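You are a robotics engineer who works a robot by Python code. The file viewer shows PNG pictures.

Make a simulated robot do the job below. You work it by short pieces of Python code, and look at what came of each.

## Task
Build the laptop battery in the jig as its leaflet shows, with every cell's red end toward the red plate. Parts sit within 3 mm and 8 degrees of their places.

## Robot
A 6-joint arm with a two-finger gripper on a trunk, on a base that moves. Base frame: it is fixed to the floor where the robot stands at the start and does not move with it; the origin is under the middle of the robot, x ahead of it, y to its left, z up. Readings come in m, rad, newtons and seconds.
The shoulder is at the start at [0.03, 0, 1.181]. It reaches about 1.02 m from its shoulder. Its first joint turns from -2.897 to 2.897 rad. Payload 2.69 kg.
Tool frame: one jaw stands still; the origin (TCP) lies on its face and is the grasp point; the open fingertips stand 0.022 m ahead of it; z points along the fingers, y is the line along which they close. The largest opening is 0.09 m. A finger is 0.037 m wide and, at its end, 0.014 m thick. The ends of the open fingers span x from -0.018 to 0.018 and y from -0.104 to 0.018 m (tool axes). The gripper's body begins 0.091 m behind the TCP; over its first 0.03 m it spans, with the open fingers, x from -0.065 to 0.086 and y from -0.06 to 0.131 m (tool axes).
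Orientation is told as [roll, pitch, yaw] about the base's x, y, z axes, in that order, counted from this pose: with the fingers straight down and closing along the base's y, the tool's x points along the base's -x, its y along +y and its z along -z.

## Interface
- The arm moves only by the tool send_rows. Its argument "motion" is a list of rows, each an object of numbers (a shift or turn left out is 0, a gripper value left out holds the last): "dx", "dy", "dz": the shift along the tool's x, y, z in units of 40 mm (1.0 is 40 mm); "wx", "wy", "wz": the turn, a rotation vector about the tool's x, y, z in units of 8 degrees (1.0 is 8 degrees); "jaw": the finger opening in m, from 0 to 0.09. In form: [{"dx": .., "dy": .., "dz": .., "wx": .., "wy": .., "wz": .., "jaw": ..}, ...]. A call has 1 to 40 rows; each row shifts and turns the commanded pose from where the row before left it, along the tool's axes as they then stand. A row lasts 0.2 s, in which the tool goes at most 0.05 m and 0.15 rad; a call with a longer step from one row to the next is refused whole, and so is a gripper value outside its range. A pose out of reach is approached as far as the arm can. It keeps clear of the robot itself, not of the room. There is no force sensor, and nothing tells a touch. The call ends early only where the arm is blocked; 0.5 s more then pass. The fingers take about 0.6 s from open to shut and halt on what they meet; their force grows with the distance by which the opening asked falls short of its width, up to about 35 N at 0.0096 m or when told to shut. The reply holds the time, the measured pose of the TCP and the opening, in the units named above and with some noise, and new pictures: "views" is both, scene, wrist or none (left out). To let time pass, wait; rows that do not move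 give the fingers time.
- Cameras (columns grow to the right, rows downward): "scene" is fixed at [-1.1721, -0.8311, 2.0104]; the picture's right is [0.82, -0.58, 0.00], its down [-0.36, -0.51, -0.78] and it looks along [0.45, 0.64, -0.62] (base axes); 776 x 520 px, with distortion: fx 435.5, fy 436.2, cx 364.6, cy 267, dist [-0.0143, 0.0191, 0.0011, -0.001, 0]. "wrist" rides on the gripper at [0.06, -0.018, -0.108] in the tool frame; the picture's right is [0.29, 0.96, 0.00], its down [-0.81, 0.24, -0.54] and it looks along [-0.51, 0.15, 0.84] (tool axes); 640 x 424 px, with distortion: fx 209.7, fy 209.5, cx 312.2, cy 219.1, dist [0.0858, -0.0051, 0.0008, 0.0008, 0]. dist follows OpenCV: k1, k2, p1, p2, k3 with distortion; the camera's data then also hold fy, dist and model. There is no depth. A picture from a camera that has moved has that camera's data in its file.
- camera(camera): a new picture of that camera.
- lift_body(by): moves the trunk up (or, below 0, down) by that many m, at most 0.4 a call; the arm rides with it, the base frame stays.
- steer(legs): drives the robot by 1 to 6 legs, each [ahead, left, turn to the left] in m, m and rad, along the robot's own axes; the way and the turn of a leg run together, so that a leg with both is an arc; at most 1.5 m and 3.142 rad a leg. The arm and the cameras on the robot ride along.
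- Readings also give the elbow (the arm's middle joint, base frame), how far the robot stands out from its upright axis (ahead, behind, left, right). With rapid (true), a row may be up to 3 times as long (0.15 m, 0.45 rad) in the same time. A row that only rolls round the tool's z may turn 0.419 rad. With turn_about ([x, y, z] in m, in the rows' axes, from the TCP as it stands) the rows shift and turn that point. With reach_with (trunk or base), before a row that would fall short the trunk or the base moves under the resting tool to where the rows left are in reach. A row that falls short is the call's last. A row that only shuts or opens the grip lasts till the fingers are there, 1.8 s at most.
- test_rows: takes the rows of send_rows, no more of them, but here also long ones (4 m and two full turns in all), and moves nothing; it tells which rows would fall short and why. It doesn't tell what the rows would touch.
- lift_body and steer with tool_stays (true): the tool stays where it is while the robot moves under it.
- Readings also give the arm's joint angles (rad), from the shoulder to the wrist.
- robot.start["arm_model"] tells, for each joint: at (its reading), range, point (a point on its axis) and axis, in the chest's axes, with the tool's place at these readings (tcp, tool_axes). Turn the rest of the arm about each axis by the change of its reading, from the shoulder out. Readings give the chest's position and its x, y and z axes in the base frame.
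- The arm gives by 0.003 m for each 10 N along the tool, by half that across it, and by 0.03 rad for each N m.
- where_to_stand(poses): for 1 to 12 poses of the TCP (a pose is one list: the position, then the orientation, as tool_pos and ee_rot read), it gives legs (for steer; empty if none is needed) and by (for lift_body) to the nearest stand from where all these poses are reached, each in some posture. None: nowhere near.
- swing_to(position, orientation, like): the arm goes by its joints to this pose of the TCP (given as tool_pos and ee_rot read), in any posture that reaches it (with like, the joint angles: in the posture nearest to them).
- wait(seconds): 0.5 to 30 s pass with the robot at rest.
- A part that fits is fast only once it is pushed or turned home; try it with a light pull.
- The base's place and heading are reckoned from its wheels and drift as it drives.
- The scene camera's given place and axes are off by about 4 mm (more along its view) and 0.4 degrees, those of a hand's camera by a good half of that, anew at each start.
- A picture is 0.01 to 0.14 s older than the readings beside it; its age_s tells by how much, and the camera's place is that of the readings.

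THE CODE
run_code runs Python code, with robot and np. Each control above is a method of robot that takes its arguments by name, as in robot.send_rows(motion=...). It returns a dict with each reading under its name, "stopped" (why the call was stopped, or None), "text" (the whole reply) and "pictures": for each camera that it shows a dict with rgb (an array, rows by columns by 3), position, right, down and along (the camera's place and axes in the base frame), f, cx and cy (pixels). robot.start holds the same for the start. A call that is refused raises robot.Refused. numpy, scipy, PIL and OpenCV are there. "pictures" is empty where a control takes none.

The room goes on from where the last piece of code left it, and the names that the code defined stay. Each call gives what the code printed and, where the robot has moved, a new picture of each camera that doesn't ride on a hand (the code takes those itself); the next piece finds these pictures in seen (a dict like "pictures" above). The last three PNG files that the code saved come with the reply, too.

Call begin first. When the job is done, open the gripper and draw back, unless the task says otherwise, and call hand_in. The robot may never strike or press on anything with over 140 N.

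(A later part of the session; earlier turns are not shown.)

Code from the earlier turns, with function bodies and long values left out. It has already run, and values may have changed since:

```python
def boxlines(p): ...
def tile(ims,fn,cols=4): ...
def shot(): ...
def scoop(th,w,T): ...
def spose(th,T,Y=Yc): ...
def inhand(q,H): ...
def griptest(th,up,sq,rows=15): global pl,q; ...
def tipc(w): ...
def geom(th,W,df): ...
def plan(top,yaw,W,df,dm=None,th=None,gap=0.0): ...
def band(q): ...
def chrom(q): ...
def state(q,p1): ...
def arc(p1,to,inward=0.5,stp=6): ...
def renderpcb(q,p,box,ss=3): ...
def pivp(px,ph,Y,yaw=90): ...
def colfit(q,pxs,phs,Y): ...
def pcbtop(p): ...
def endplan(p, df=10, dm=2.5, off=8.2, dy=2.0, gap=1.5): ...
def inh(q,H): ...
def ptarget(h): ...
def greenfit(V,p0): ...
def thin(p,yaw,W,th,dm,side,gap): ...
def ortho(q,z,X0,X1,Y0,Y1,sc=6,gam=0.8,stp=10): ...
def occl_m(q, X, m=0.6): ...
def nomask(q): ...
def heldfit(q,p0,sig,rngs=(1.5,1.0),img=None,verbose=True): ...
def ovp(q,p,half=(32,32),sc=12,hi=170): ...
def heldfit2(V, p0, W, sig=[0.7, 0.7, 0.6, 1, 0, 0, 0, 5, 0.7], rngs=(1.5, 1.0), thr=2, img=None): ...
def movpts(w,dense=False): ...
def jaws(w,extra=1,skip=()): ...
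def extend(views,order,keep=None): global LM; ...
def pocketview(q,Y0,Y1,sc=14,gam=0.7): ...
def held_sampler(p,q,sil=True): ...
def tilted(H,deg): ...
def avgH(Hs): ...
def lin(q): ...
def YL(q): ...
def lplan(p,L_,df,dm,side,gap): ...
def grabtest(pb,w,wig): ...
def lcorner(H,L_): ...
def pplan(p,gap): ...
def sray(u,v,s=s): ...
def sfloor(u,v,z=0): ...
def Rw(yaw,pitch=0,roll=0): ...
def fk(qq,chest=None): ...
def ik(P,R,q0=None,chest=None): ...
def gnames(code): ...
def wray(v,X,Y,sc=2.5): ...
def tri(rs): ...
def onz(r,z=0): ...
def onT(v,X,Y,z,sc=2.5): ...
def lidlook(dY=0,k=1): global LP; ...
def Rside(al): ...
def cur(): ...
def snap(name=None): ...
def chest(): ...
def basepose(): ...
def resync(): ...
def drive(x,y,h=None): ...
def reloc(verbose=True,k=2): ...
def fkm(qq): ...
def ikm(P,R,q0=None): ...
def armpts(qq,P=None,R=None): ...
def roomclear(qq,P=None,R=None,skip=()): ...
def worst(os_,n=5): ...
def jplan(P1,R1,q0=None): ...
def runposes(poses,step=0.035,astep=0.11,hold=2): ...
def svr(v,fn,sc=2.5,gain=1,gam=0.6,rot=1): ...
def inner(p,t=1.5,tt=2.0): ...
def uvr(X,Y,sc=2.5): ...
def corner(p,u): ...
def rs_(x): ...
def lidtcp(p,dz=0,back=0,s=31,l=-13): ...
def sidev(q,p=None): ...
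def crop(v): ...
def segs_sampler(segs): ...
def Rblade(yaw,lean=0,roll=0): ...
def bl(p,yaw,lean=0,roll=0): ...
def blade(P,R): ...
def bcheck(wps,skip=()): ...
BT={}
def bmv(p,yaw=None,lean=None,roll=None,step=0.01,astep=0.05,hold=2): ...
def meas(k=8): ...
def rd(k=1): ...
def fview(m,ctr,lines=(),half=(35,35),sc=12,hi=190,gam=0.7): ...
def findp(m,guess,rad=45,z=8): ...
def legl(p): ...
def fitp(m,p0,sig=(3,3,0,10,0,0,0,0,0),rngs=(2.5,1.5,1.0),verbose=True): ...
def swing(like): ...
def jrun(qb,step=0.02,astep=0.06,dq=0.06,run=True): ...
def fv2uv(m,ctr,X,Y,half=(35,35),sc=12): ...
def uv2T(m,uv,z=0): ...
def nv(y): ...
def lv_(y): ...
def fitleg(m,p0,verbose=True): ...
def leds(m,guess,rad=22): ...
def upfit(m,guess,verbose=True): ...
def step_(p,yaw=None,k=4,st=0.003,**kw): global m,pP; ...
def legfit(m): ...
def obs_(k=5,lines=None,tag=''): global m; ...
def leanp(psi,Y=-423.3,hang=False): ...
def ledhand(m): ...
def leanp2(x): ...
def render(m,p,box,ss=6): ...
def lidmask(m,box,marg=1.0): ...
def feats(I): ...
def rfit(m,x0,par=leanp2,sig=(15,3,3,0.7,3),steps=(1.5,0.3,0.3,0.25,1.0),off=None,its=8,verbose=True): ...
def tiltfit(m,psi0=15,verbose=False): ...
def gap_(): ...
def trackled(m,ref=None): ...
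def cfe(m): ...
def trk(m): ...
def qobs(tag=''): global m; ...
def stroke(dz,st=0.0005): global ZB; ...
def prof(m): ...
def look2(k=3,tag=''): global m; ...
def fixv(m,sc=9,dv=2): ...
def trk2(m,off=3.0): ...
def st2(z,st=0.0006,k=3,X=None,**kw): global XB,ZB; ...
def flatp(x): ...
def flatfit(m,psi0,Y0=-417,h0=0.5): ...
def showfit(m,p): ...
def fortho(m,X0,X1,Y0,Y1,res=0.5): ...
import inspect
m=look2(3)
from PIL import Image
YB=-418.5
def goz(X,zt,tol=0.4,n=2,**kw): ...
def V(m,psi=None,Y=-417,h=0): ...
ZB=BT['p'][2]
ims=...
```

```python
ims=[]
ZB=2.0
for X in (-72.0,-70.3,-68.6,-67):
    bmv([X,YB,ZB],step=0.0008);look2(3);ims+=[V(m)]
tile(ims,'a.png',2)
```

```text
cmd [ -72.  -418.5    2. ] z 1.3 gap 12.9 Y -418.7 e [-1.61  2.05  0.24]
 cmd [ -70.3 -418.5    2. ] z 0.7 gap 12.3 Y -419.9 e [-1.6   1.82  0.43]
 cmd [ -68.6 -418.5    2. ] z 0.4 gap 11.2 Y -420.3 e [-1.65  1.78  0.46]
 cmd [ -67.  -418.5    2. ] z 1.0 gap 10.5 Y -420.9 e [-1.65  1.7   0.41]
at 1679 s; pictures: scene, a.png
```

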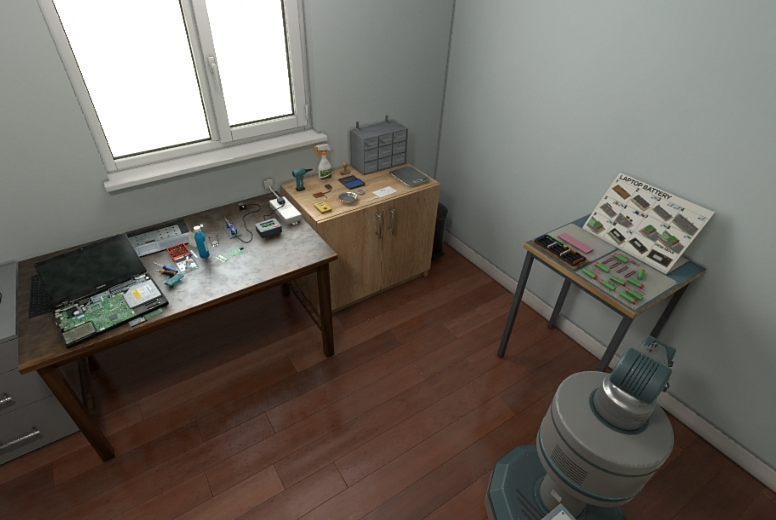

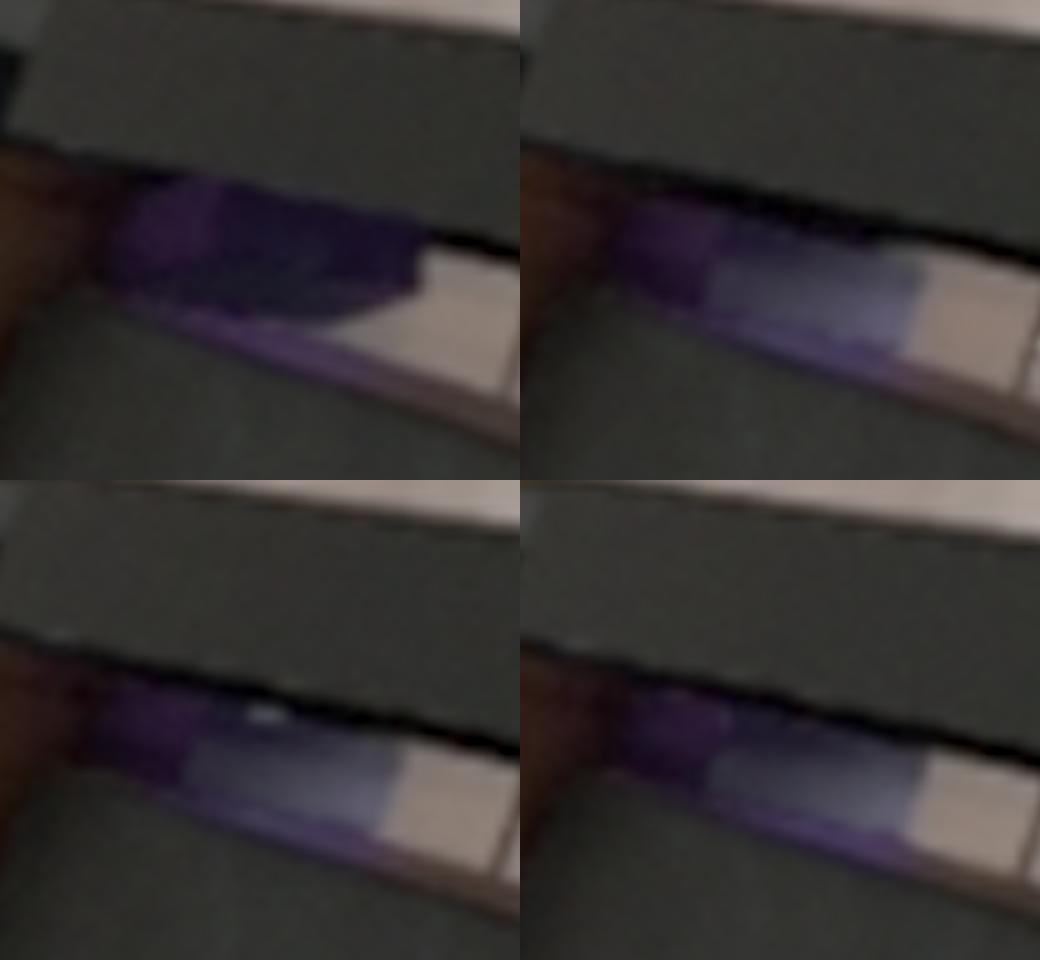

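```python
look2(8)
ims=[V(m),V(m,90,-418.0,0),V(m,90,-418.0,2),V(m,90,-419,0)]
tile(ims,'a.png',2)
Image.fromarray(fixv(m)).save('b.png')
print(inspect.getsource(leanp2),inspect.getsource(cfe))
```

```text
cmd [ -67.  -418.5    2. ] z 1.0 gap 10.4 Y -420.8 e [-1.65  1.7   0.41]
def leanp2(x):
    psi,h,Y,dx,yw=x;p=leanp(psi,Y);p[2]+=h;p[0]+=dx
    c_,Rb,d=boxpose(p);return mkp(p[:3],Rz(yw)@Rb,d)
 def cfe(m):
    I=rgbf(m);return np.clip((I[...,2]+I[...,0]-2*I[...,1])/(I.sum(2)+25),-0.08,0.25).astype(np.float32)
at 1679 s; pictures: a.png, b.png
```

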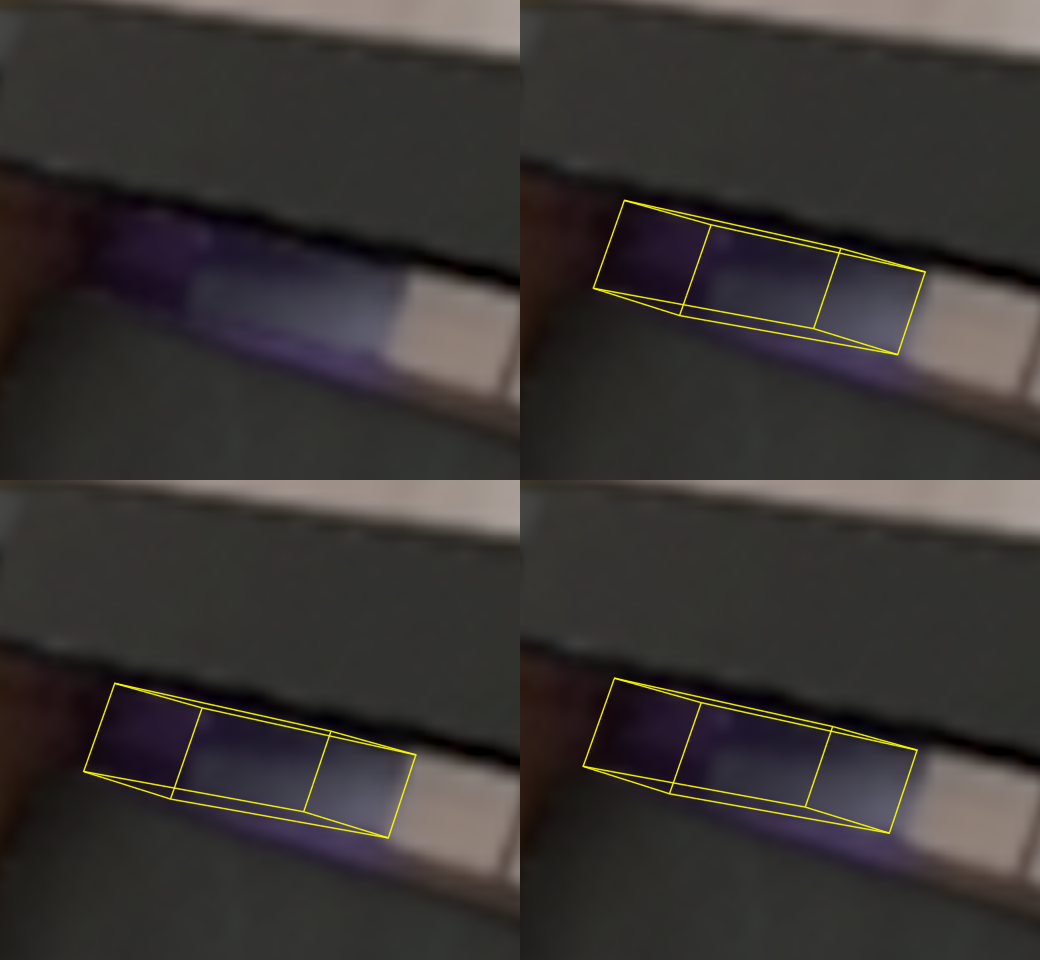

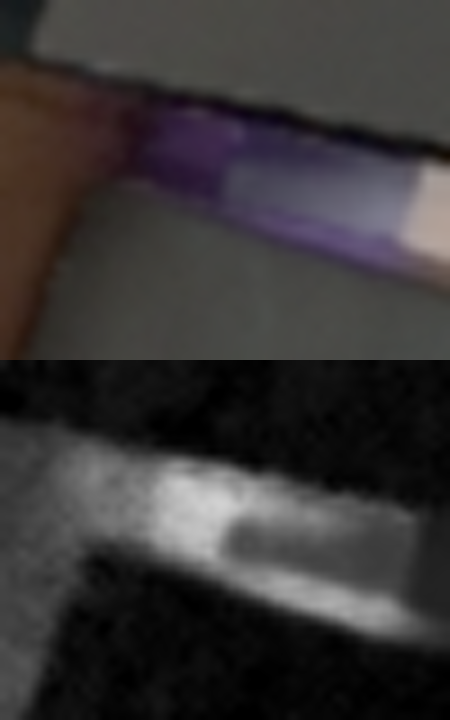

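```python
ims=[]
bmv([-78,YB,3.5],step=0.002);resync()
bmv([-77,YB,15.5],yaw=-1.1,lean=0,roll=0.3,step=0.003);look2(3)
goz(-74,14.2,n=3);ims+=[V(m)]
ZB=BT['p'][2]
for X in (-71.5,-70,-68.8):
    bmv([X,YB,ZB],step=0.0008);look2(4);ims+=[V(m)]
tile(ims,'a.png',2)
```

```text
cmd [ -77.  -418.5   15.5] z 17.8 gap 16.3 Y -416.9 e [-1.15  0.02  0.15]
 cmd [ -74.  -418.5   11.9] z 12.1 gap 13.6 Y -416.5 e [-1.12 -0.07  0.15]
 cmd [ -74.  -418.5   14. ] z 14.1 gap 13.3 Y -416.5 e [-1.12  0.04  0.14]
 cmd [ -71.5 -418.5   14. ] z 15.2 gap 11.7 Y -417.1 e [-1.13  0.03  0.11]
 cmd [ -70.  -418.5   14. ] z 15.4 gap 10.4 Y -416.3 e [-1.14 -0.03  0.1 ]
 cmd [ -68.8 -418.5   14. ] z 15.4 gap 10.1 Y -416.6 e [-1.54 -0.13  0.44]
at 1688 s; pictures: scene, a.png
```

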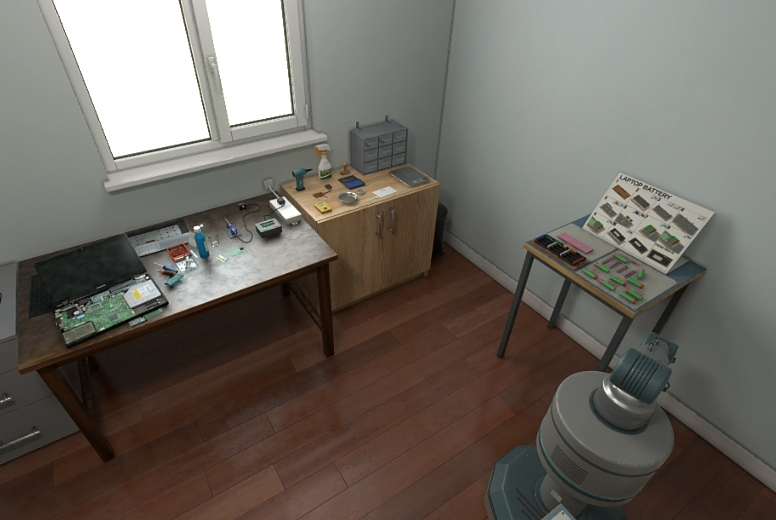

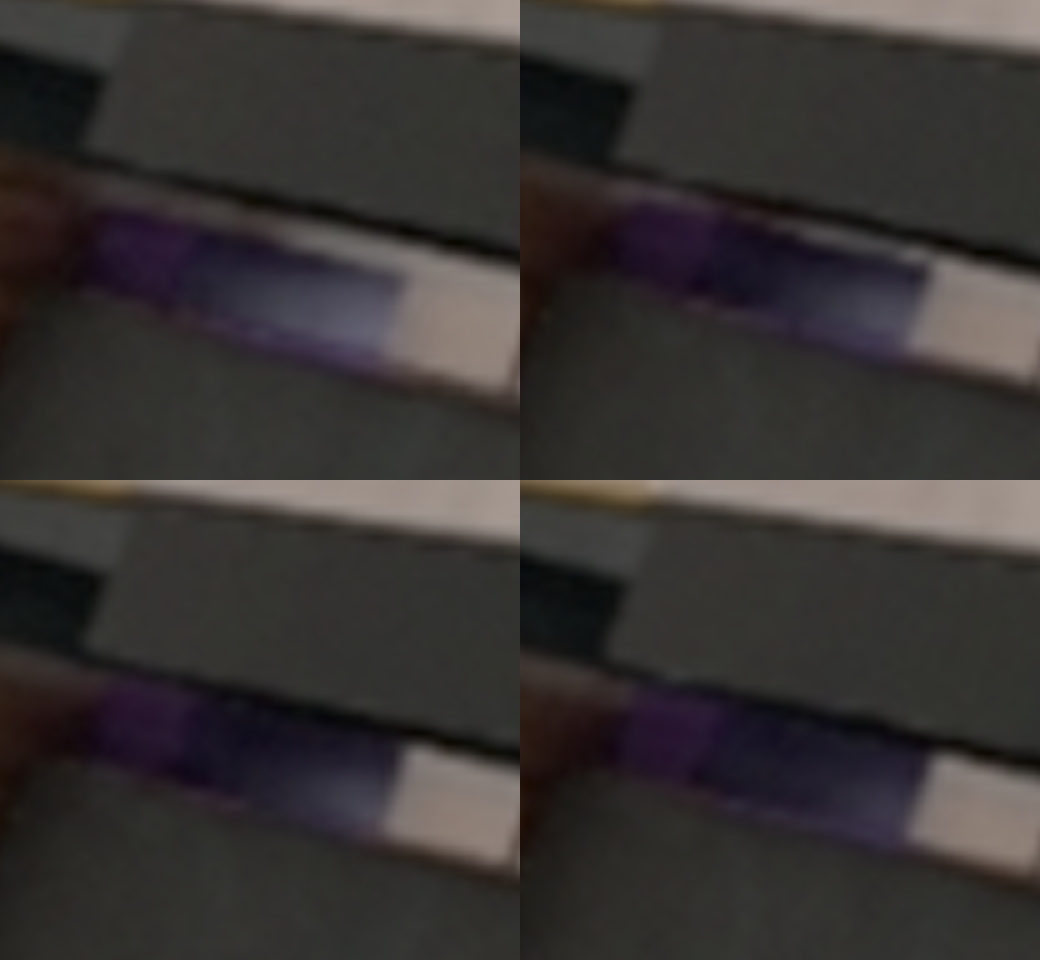

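```python
def V(m,psi=None,Y=-419.3,h=0,up=True):
    L=[] if psi is None else boxlines((leanp2 if up else flatp)([psi,h,Y,0,0])+np.r_[m['d'],np.zeros(6)])
    return fview(m,np.array([-70,-417,8])+m['d'],L,half=(24,26),sc=10)
ims=[]
bmv([-68.6,YB,15.3],step=0.0013);look2(4);ims+=[V(m),V(m,10)]
bmv([-68.5,YB,16.4],step=0.0011);look2(4);ims+=[V(m),V(m,22)]
tile(ims,'a.png',2)
```

```text
cmd [ -68.6 -418.5   15.3] z 16.2 gap 10.1 Y -417.6 e [-1.37 -0.36  0.5 ]
 cmd [ -68.5 -418.5   16.4] z 18.1 gap 9.6 Y -416.9 e [-1.49 -0.15  0.42]
at 1689 s; pictures: scene, a.png
```

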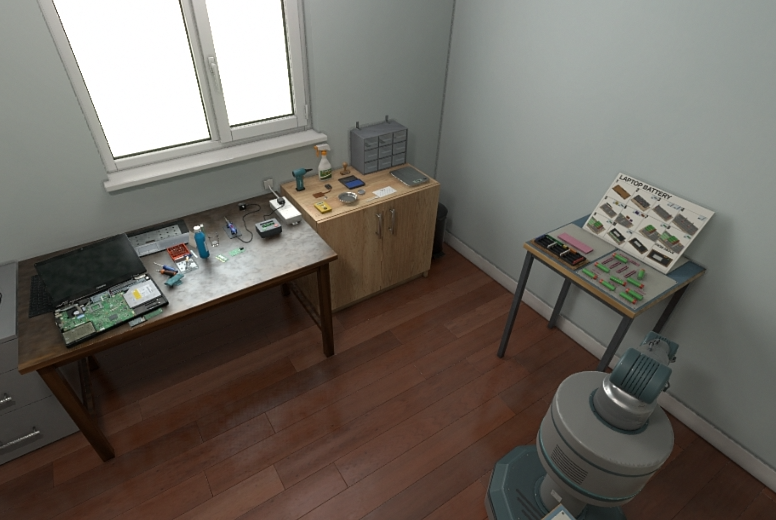

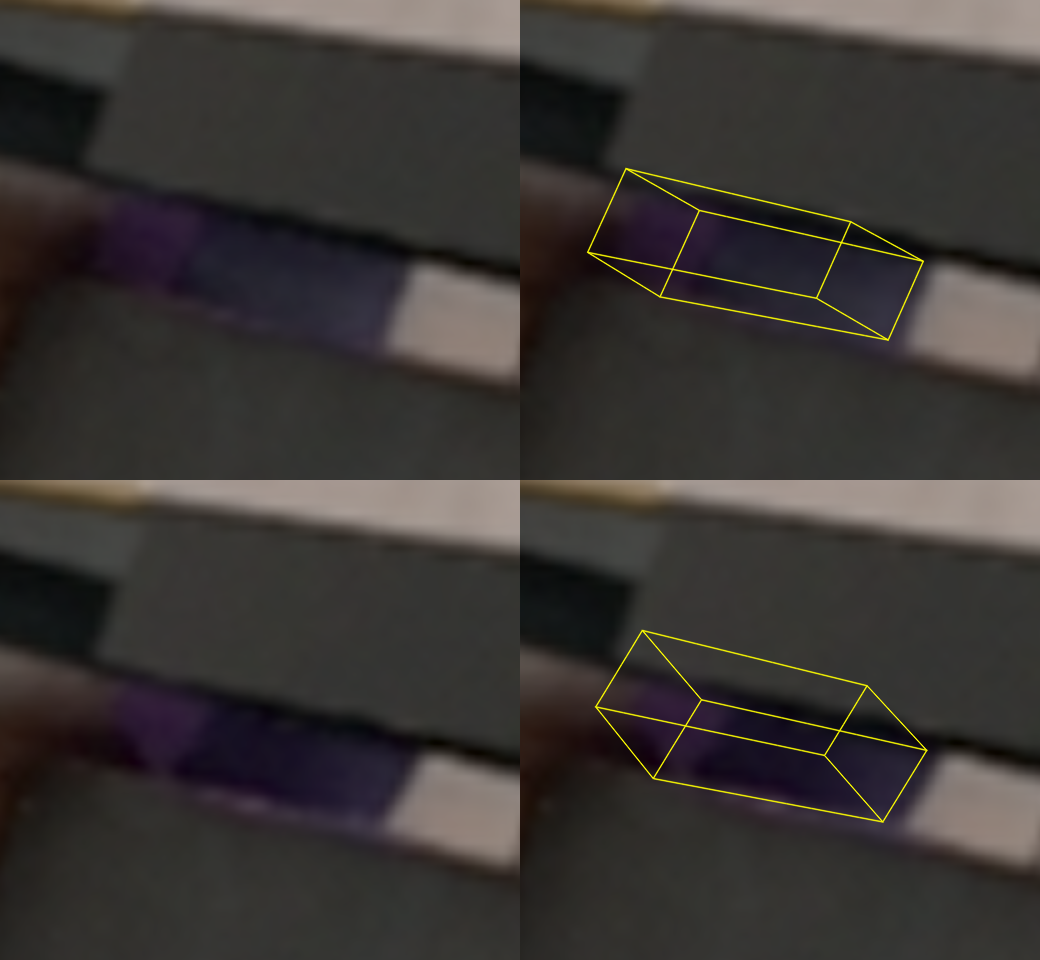

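```python
ims=[]
bmv([-68.1,YB,16.9],step=0.0004);look2(4);ims+=[V(m),V(m,30,-420.8),V(m,40,-420.8)]
tile(ims,'a.png',3)
```

```text
cmd [ -68.1 -418.5   16.9] z 18.6 gap 9.2 Y -416.9 e [-1.5  -0.17  0.54]
at 1690 s; pictures: scene, a.png
```

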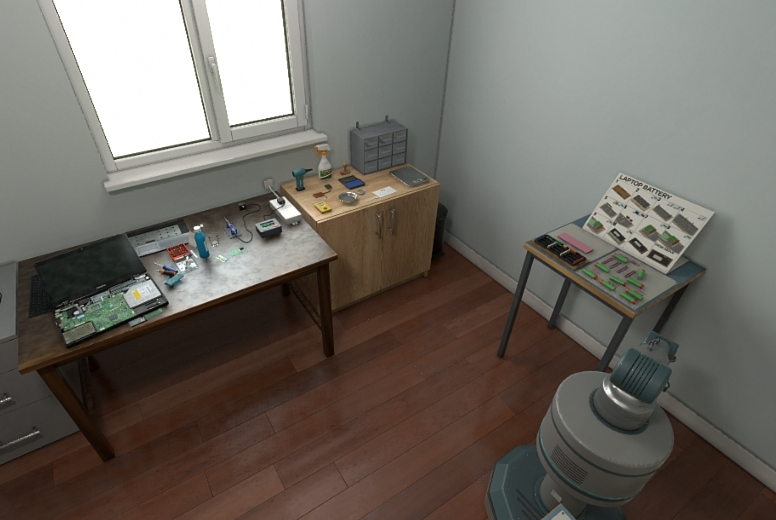

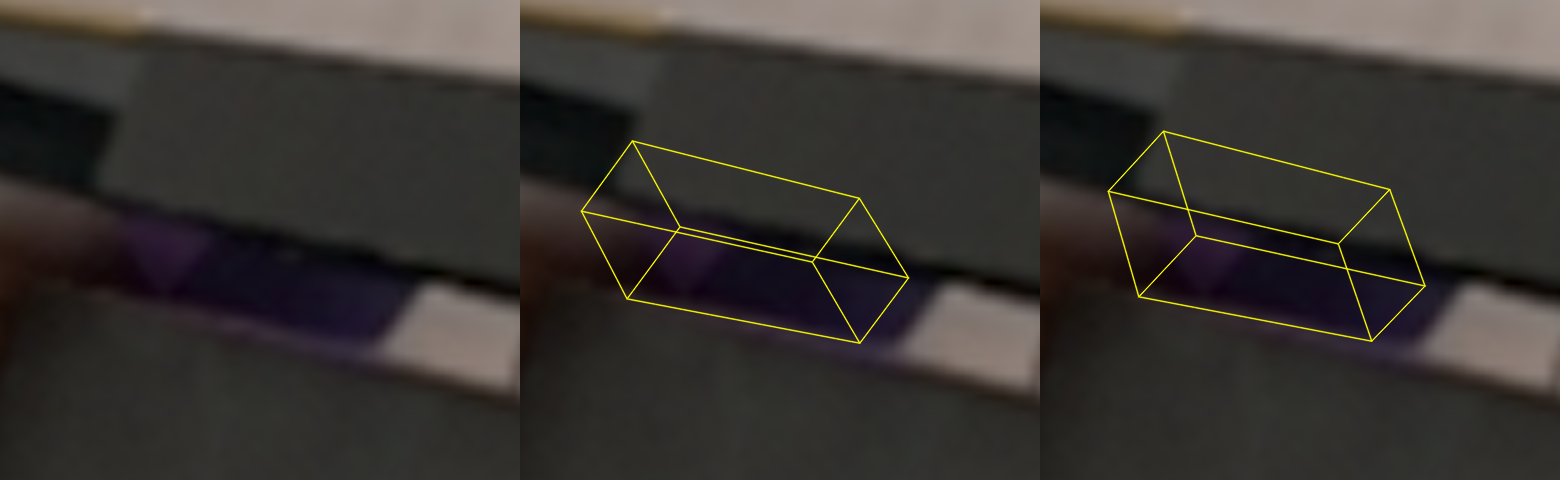

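```python
ims=[]
bmv([-67.3,YB,17.0],step=0.0004);look2(4);ims+=[V(m),V(m,33,-417.5),V(m,42,-417.5)]
tile(ims,'a.png',3)
```

```text
cmd [ -67.3 -418.5   17. ] z 18.1 gap 7.0 Y -417.2 e [-1.49  0.18  0.42]
at 1693 s; pictures: scene, a.png
```

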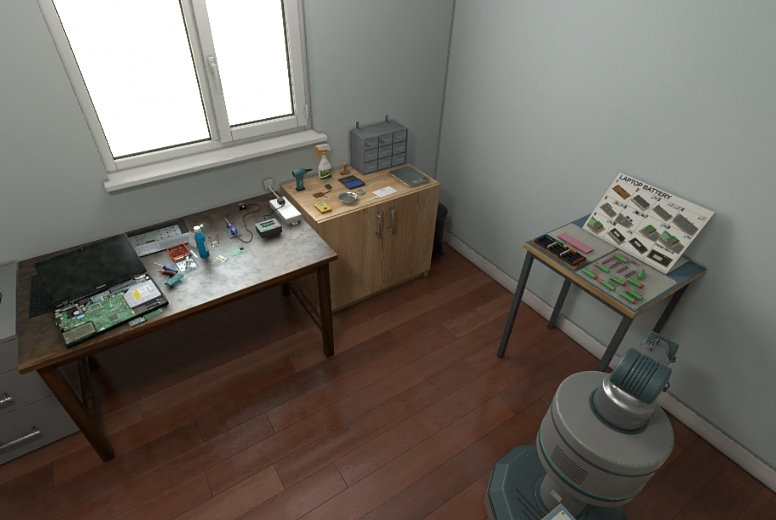

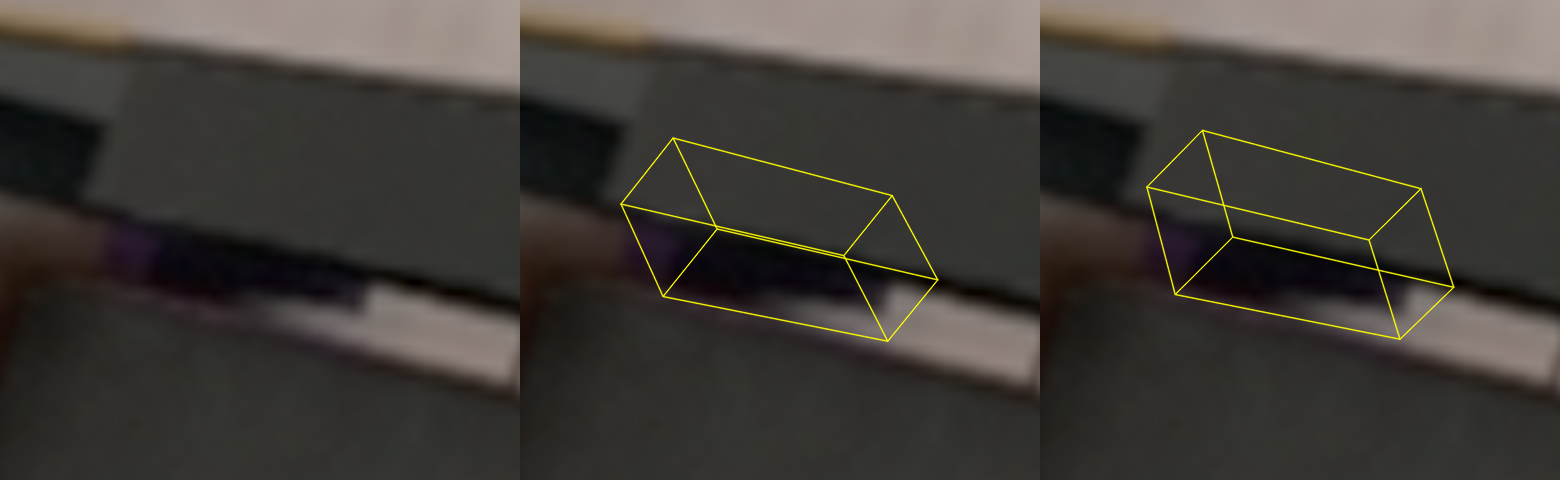

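```python
ims=[]
bmv([-68,YB,21],step=0.001)
bmv([-92,YB,22],step=0.004);look2(4);ims+=[V(m),V(m,0,-418,up=False)]
tile(ims,'a.png',2)
```

```text
cmd [ -92.  -418.5   22. ] z 22.6 gap 30.4 Y -418.0 e [-1.49  0.27  0.5 ]
at 1696 s; pictures: scene, a.png
```

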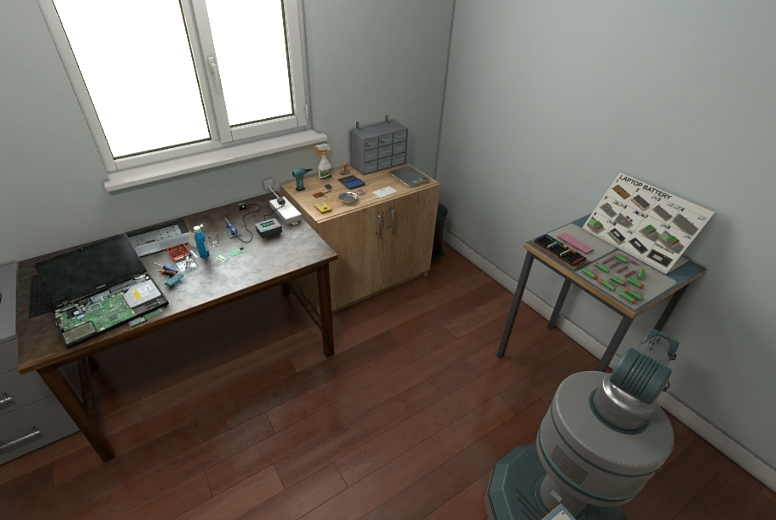

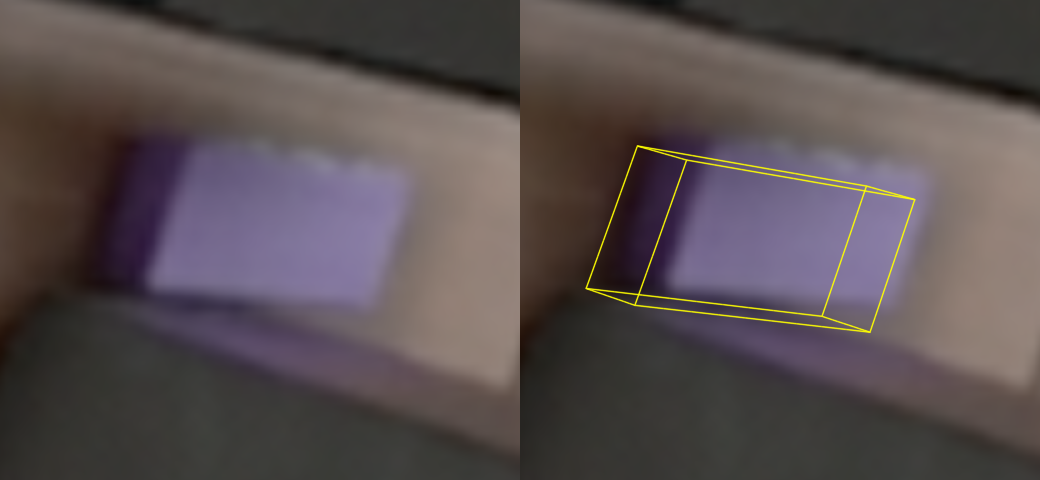

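```python
ims=[]
resync()
bmv([-88,YB,9],yaw=-1.2,lean=0,roll=0.3,step=0.003);look2(3)
goz(-83,7.0,n=3)
ZB=BT['p'][2]
for X in (-79,-76.5,-75):
    bmv([X,YB,ZB],step=0.001);look2(3);ims+=[V(m)]
ims+=[V(m,0,-416,up=False)]
tile(ims,'a.png',2)
```

```text
cmd [ -88.  -418.5    9. ] z 9.0 gap 30.0 Y -417.2 e [-0.92 -0.34  0.17]
 cmd [ -83.  -418.5    7. ] z 6.6 gap 23.7 Y -415.5 e [-0.99 -0.28  0.19]
 cmd [ -79.  -418.5    7. ] z 5.6 gap 21.0 Y -418.2 e [-0.96 -0.3   0.28]
 cmd [ -76.5 -418.5    7. ] z 6.3 gap 18.3 Y -418.1 e [-0.84 -0.38  0.16]
 cmd [ -75.  -418.5    7. ] z 6.6 gap 17.6 Y -417.7 e [-0.9  -0.32  0.16]
at 1702 s; pictures: scene, a.png
```

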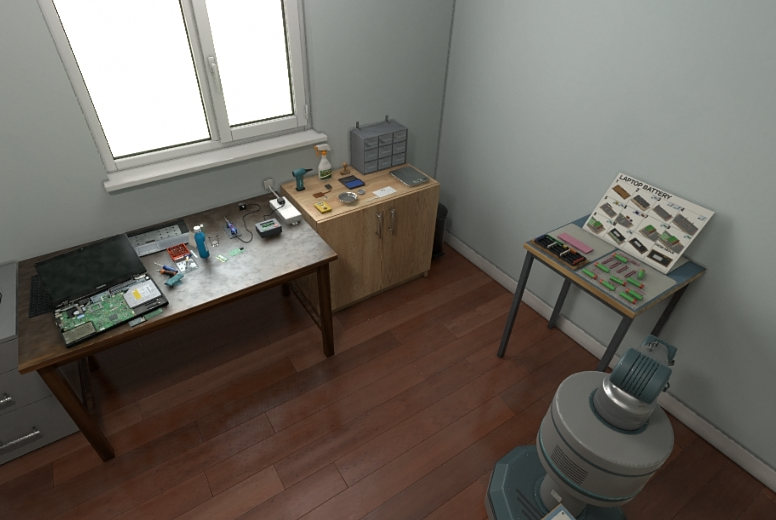

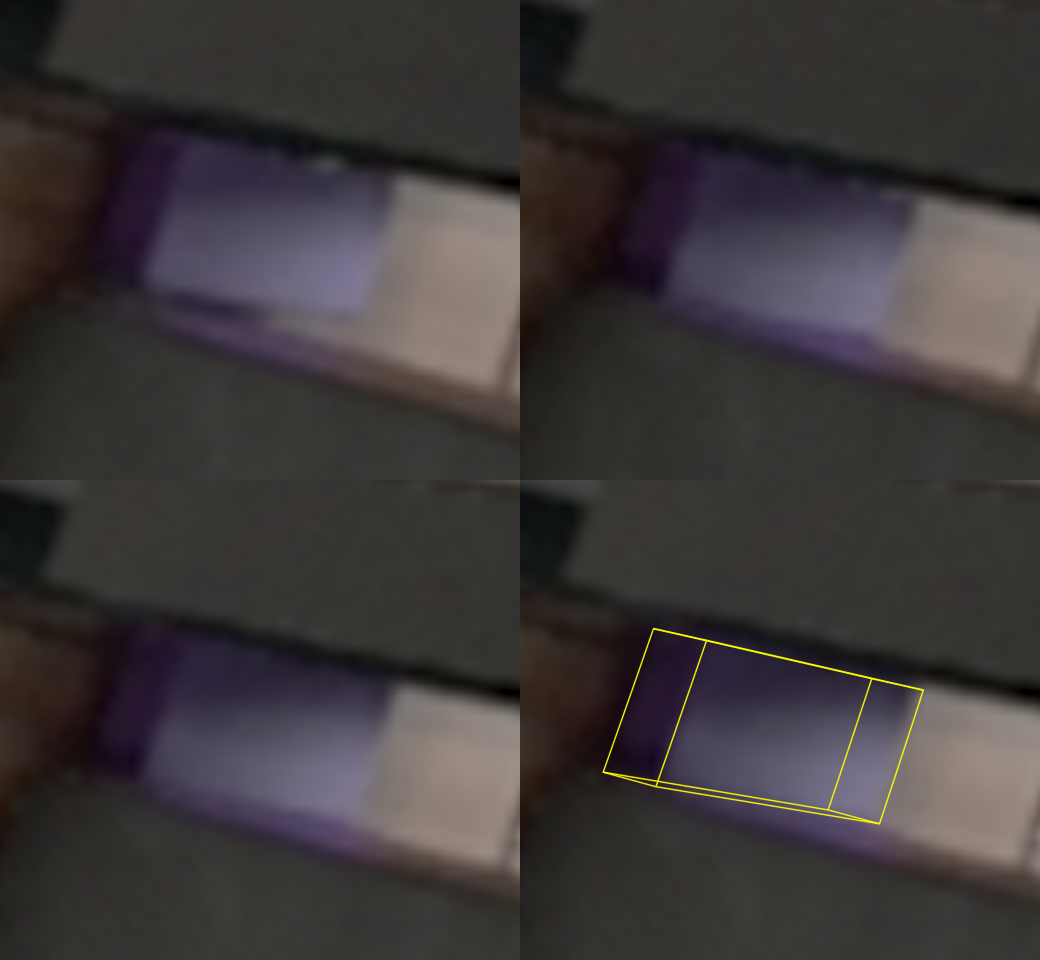

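```python
ims=[]
bmv([-73.3,YB,7.5],step=0.001);look2(3)
bmv([-73.3,YB,12.0],step=0.0025);look2(3);ims.append(V(m))
bmv([-73.1,YB,14.5],step=0.002);look2(3);ims.append(V(m))
bmv([-72.0,YB,16.5],step=0.0015);look2(3);ims.append(V(m))
ims.append(V(m,38,-417,up=False))
tile(ims,'a.png',2)
```

```text
cmd [ -73.3 -418.5    7.5] z 6.9 gap 17.0 Y -417.6 e [-0.83 -0.26  0.09]
 cmd [ -73.3 -418.5   12. ] z 11.6 gap 16.8 Y -417.5 e [-0.86 -0.34  0.08]
 cmd [ -73.1 -418.5   14.5] z 13.7 gap 15.9 Y -417.8 e [-0.93 -0.26  0.08]
 cmd [ -72.  -418.5   16.5] z 16.2 gap 13.6 Y -417.4 e [-0.9  -0.16  0.02]
at 1706 s; pictures: scene, a.png
```

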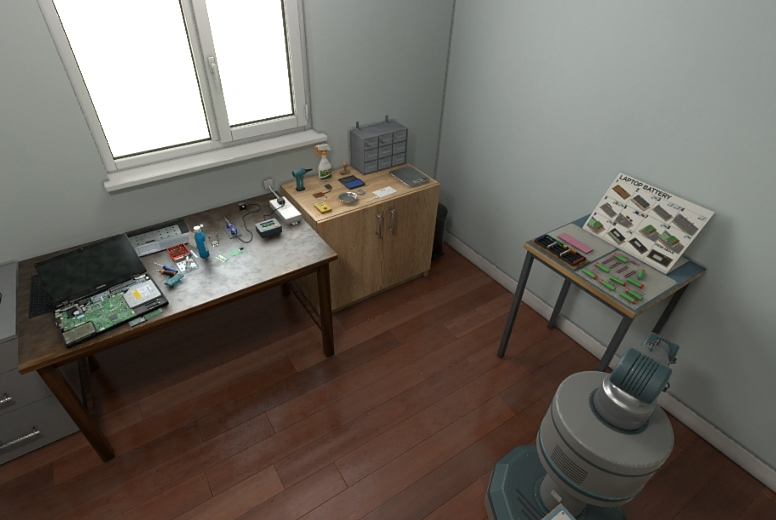

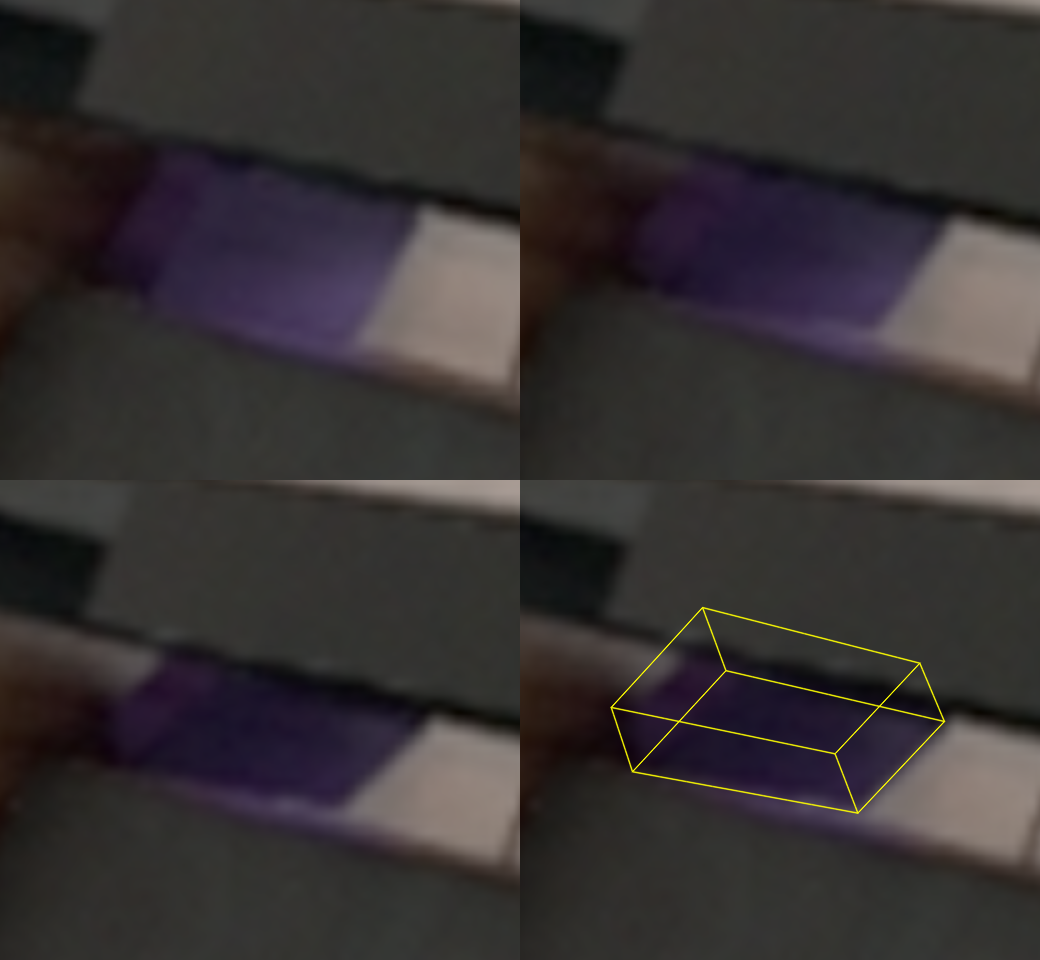

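```python
ims=[]
bmv([-70.8,YB,17.7],step=0.001);look2(3);ims.append(V(m))
bmv([-69.6,YB,18.1],step=0.0006);look2(3);ims.append(V(m))
bmv([-68.7,YB,18.1],step=0.0005);look2(3);ims.append(V(m))
ims.append(V(m,60,-417,up=False))
tile(ims,'a.png',2)
```

```text
cmd [ -70.8 -418.5   17.7] z 17.5 gap 11.7 Y -416.8 e [-0.85  0.03  0.03]
 cmd [ -69.6 -418.5   18.1] z 17.7 gap 10.4 Y -417.4 e [-0.86  0.03  0.04]
 cmd [ -68.7 -418.5   18.1] z 17.7 gap 8.6 Y -416.1 e [-0.88  0.05 -0.03]
at 1709 s; pictures: scene, a.png
```

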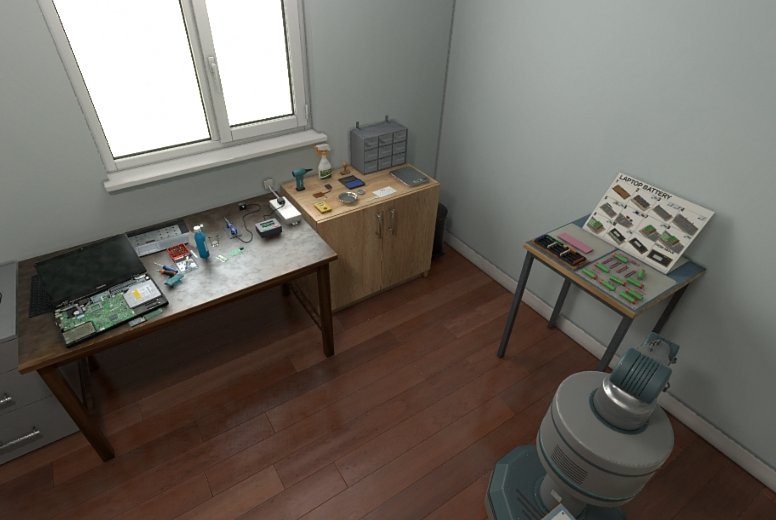

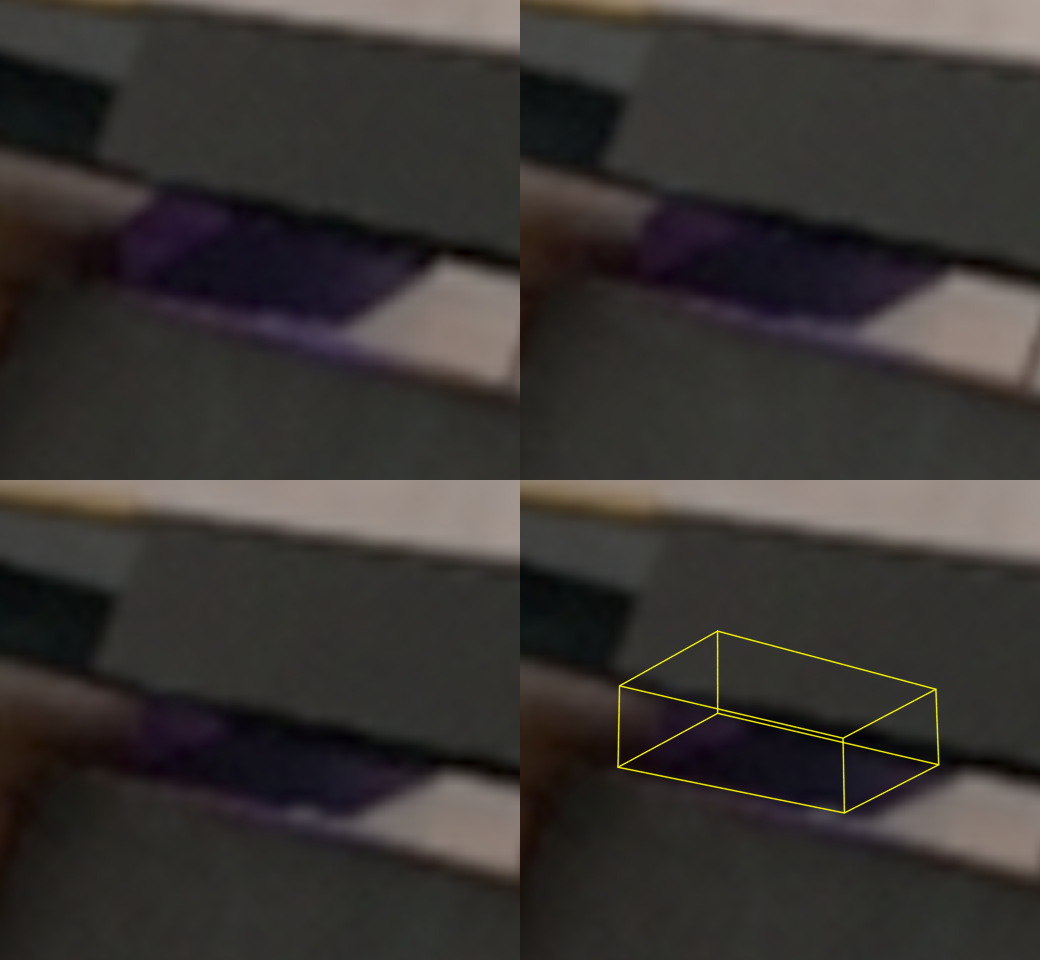

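```python
ims=[]
bmv([-69.2,YB,21.5],step=0.0015,hold=0)
bmv([-83,YB,21.5],step=0.006,hold=0)
bmv([-83,YB,1.0],yaw=-1.8,lean=0,roll=0.45,step=0.006);look2(3);ims+=[V(m),V(m,63,-415.5,up=False)]
tile(ims,'a.png',2)
```

```text
cmd [ -83.  -418.5    1. ] z 0.7 gap 23.9 Y -416.9 e [-1.49 -0.14  0.07]
at 1713 s; pictures: scene, a.png
```

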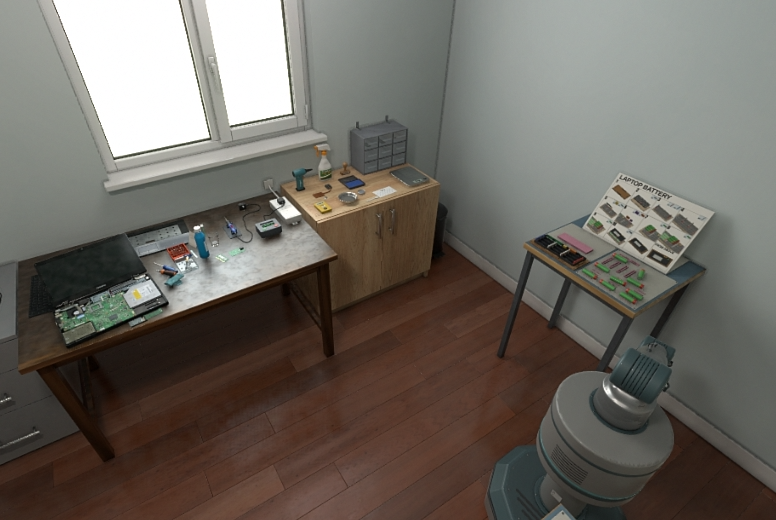

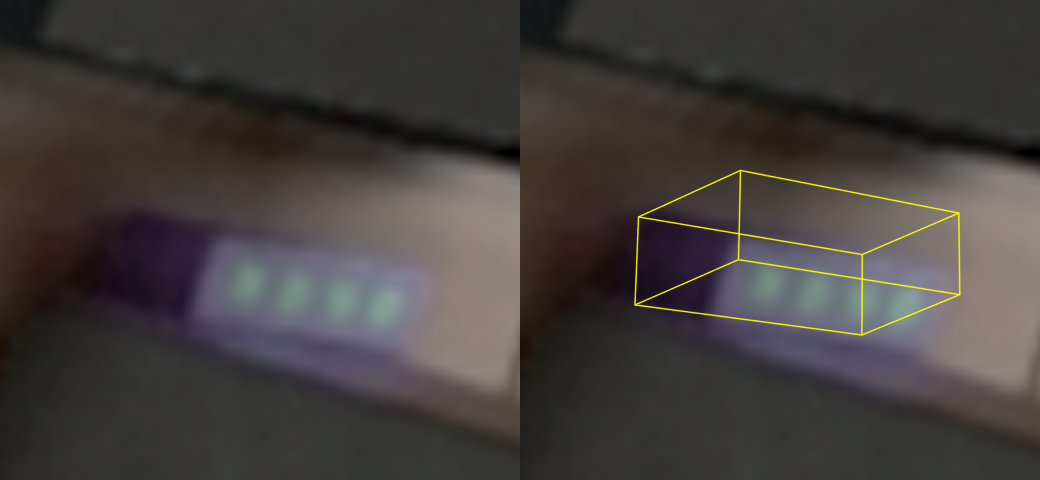

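```python
ims=[]
bmv([-80,YB,15],yaw=-1.6,lean=0,roll=0.45,step=0.003);look2(3)
goz(-74,14.8,n=3)
ZB=BT['p'][2]
for X in (-72,-70.7,-69.7):
    bmv([X,YB,ZB],step=0.0007);look2(4);ims+=[V(m)]
ims+=[V(m,0,-417)]
tile(ims,'a.png',2)
```

```text
cmd [ -80.  -418.5   15. ] z 13.9 gap 21.7 Y -416.3 e [-1.58 -0.18  0.21]
 cmd [ -74.  -418.5   15.9] z 15.3 gap 15.7 Y -417.4 e [-1.51 -0.19  0.2 ]
 cmd [ -74.  -418.5   15.4] z 15.2 gap 15.9 Y -417.4 e [-1.5  -0.19  0.2 ]
 cmd [ -74.  -418.5   15. ] z 15.2 gap 15.8 Y -417.2 e [-1.5  -0.19  0.2 ]
 cmd [ -72.  -418.5   15. ] z 15.7 gap 13.8 Y -417.3 e [-1.5  -0.19  0.2 ]
 cmd [ -70.7 -418.5   15. ] z 14.7 gap 13.5 Y -417.5 e [-1.48 -0.19  0.18]
 cmd [ -69.7 -418.5   15. ] z 15.6 gap 12.1 Y -418.0 e [-1.49 -0.19  0.16]
at 1720 s; pictures: scene, a.png
```

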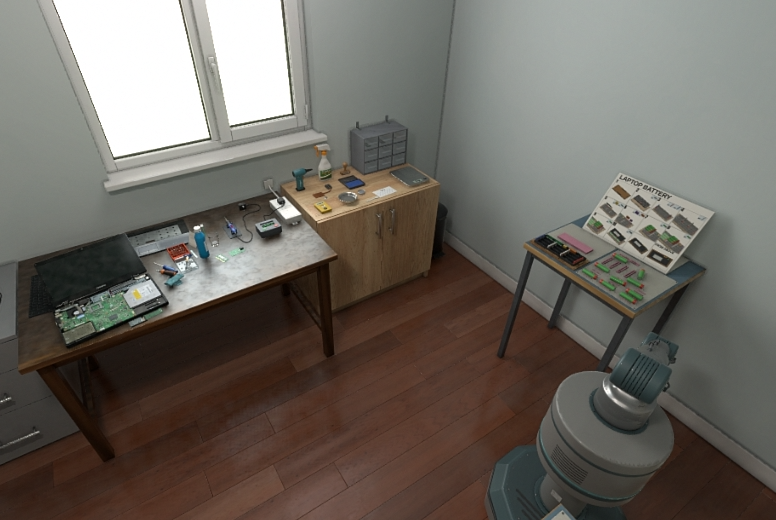

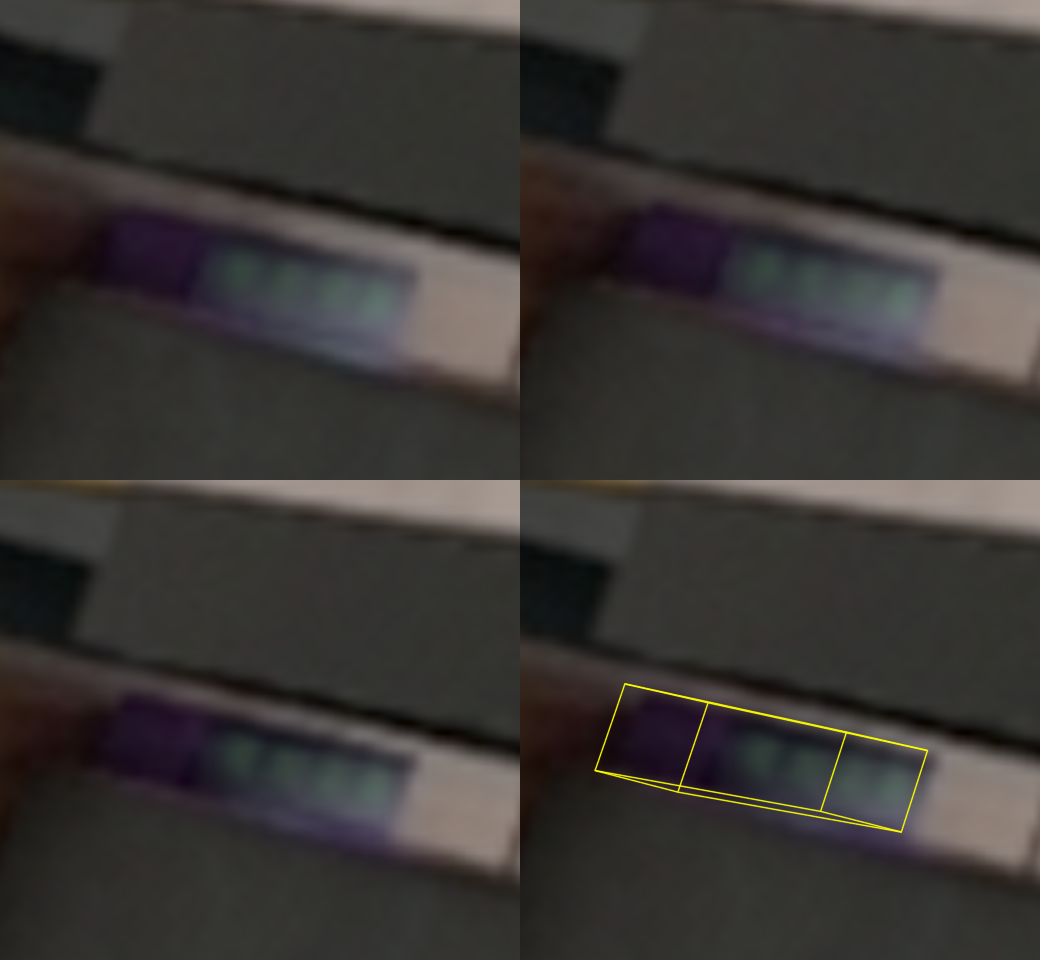

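```python
ims=[]
bmv([-68.2,YB,ZB-0.2],lean=0.1,step=0.0006);look2(4)
bmv([-67.1,YB,ZB-0.2],lean=0.2,step=0.0006);look2(4);ims+=[V(m)]
tile(ims,'a.png',1)
```

```text
cmd [ -68.2 -418.5   14.8] z 17.5 gap 10.8 Y -418.8 e [-1.55 -0.15  0.2 ]
 cmd [ -67.1 -418.5   14.8] z 17.1 gap 10.5 Y -418.6 e [-1.54 -0.17  0.19]
at 1721 s; pictures: scene, a.png
```

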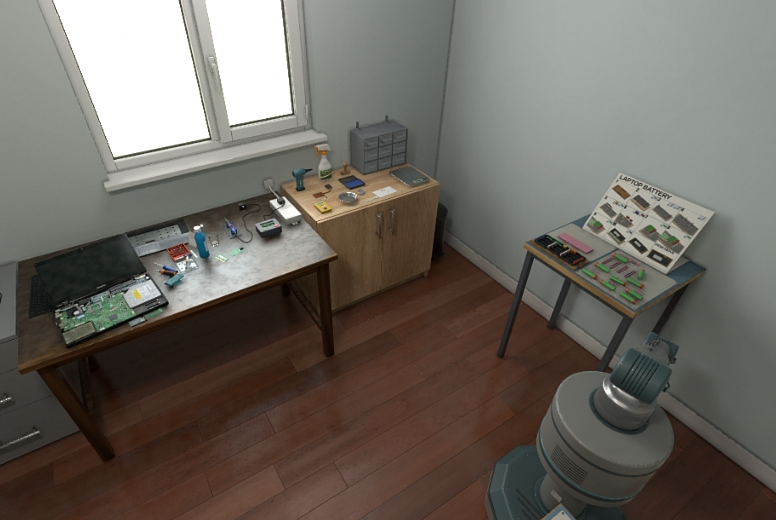

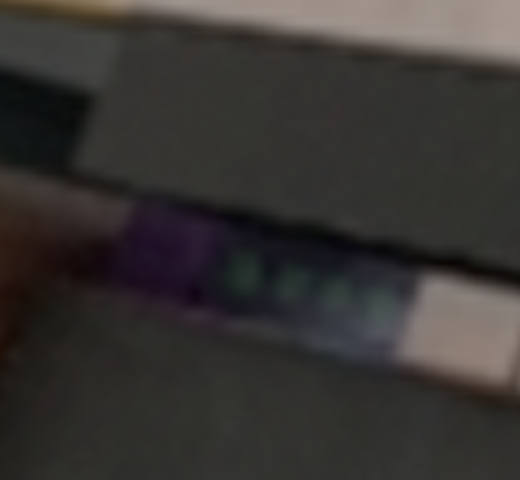

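```python
look2(10)
def V2(m,psi=None,Y=-416,h=0):
    L=[] if psi is None else boxlines(leanp2([psi,h,Y,0,0])+np.r_[m['d'],np.zeros(6)])
    return fview(m,np.array([-68,-417,8])+m['d'],L,half=(16,24),sc=14,hi=110,gam=0.7)
tile([V2(m),V2(m,0),V2(m,10),V2(m,20)],'a.png',2)
print(m['d'],tiltfit(m,5))
```

```text
cmd [ -67.1 -418.5   14.8] z 17.1 gap 10.6 Y -418.7 e [-1.54 -0.17  0.19]
[ 1.0954 -0.8319  0.    ] [   0.5    0.9 -423.8    0.4    0.2]
at 1721 s; pictures: a.png
```

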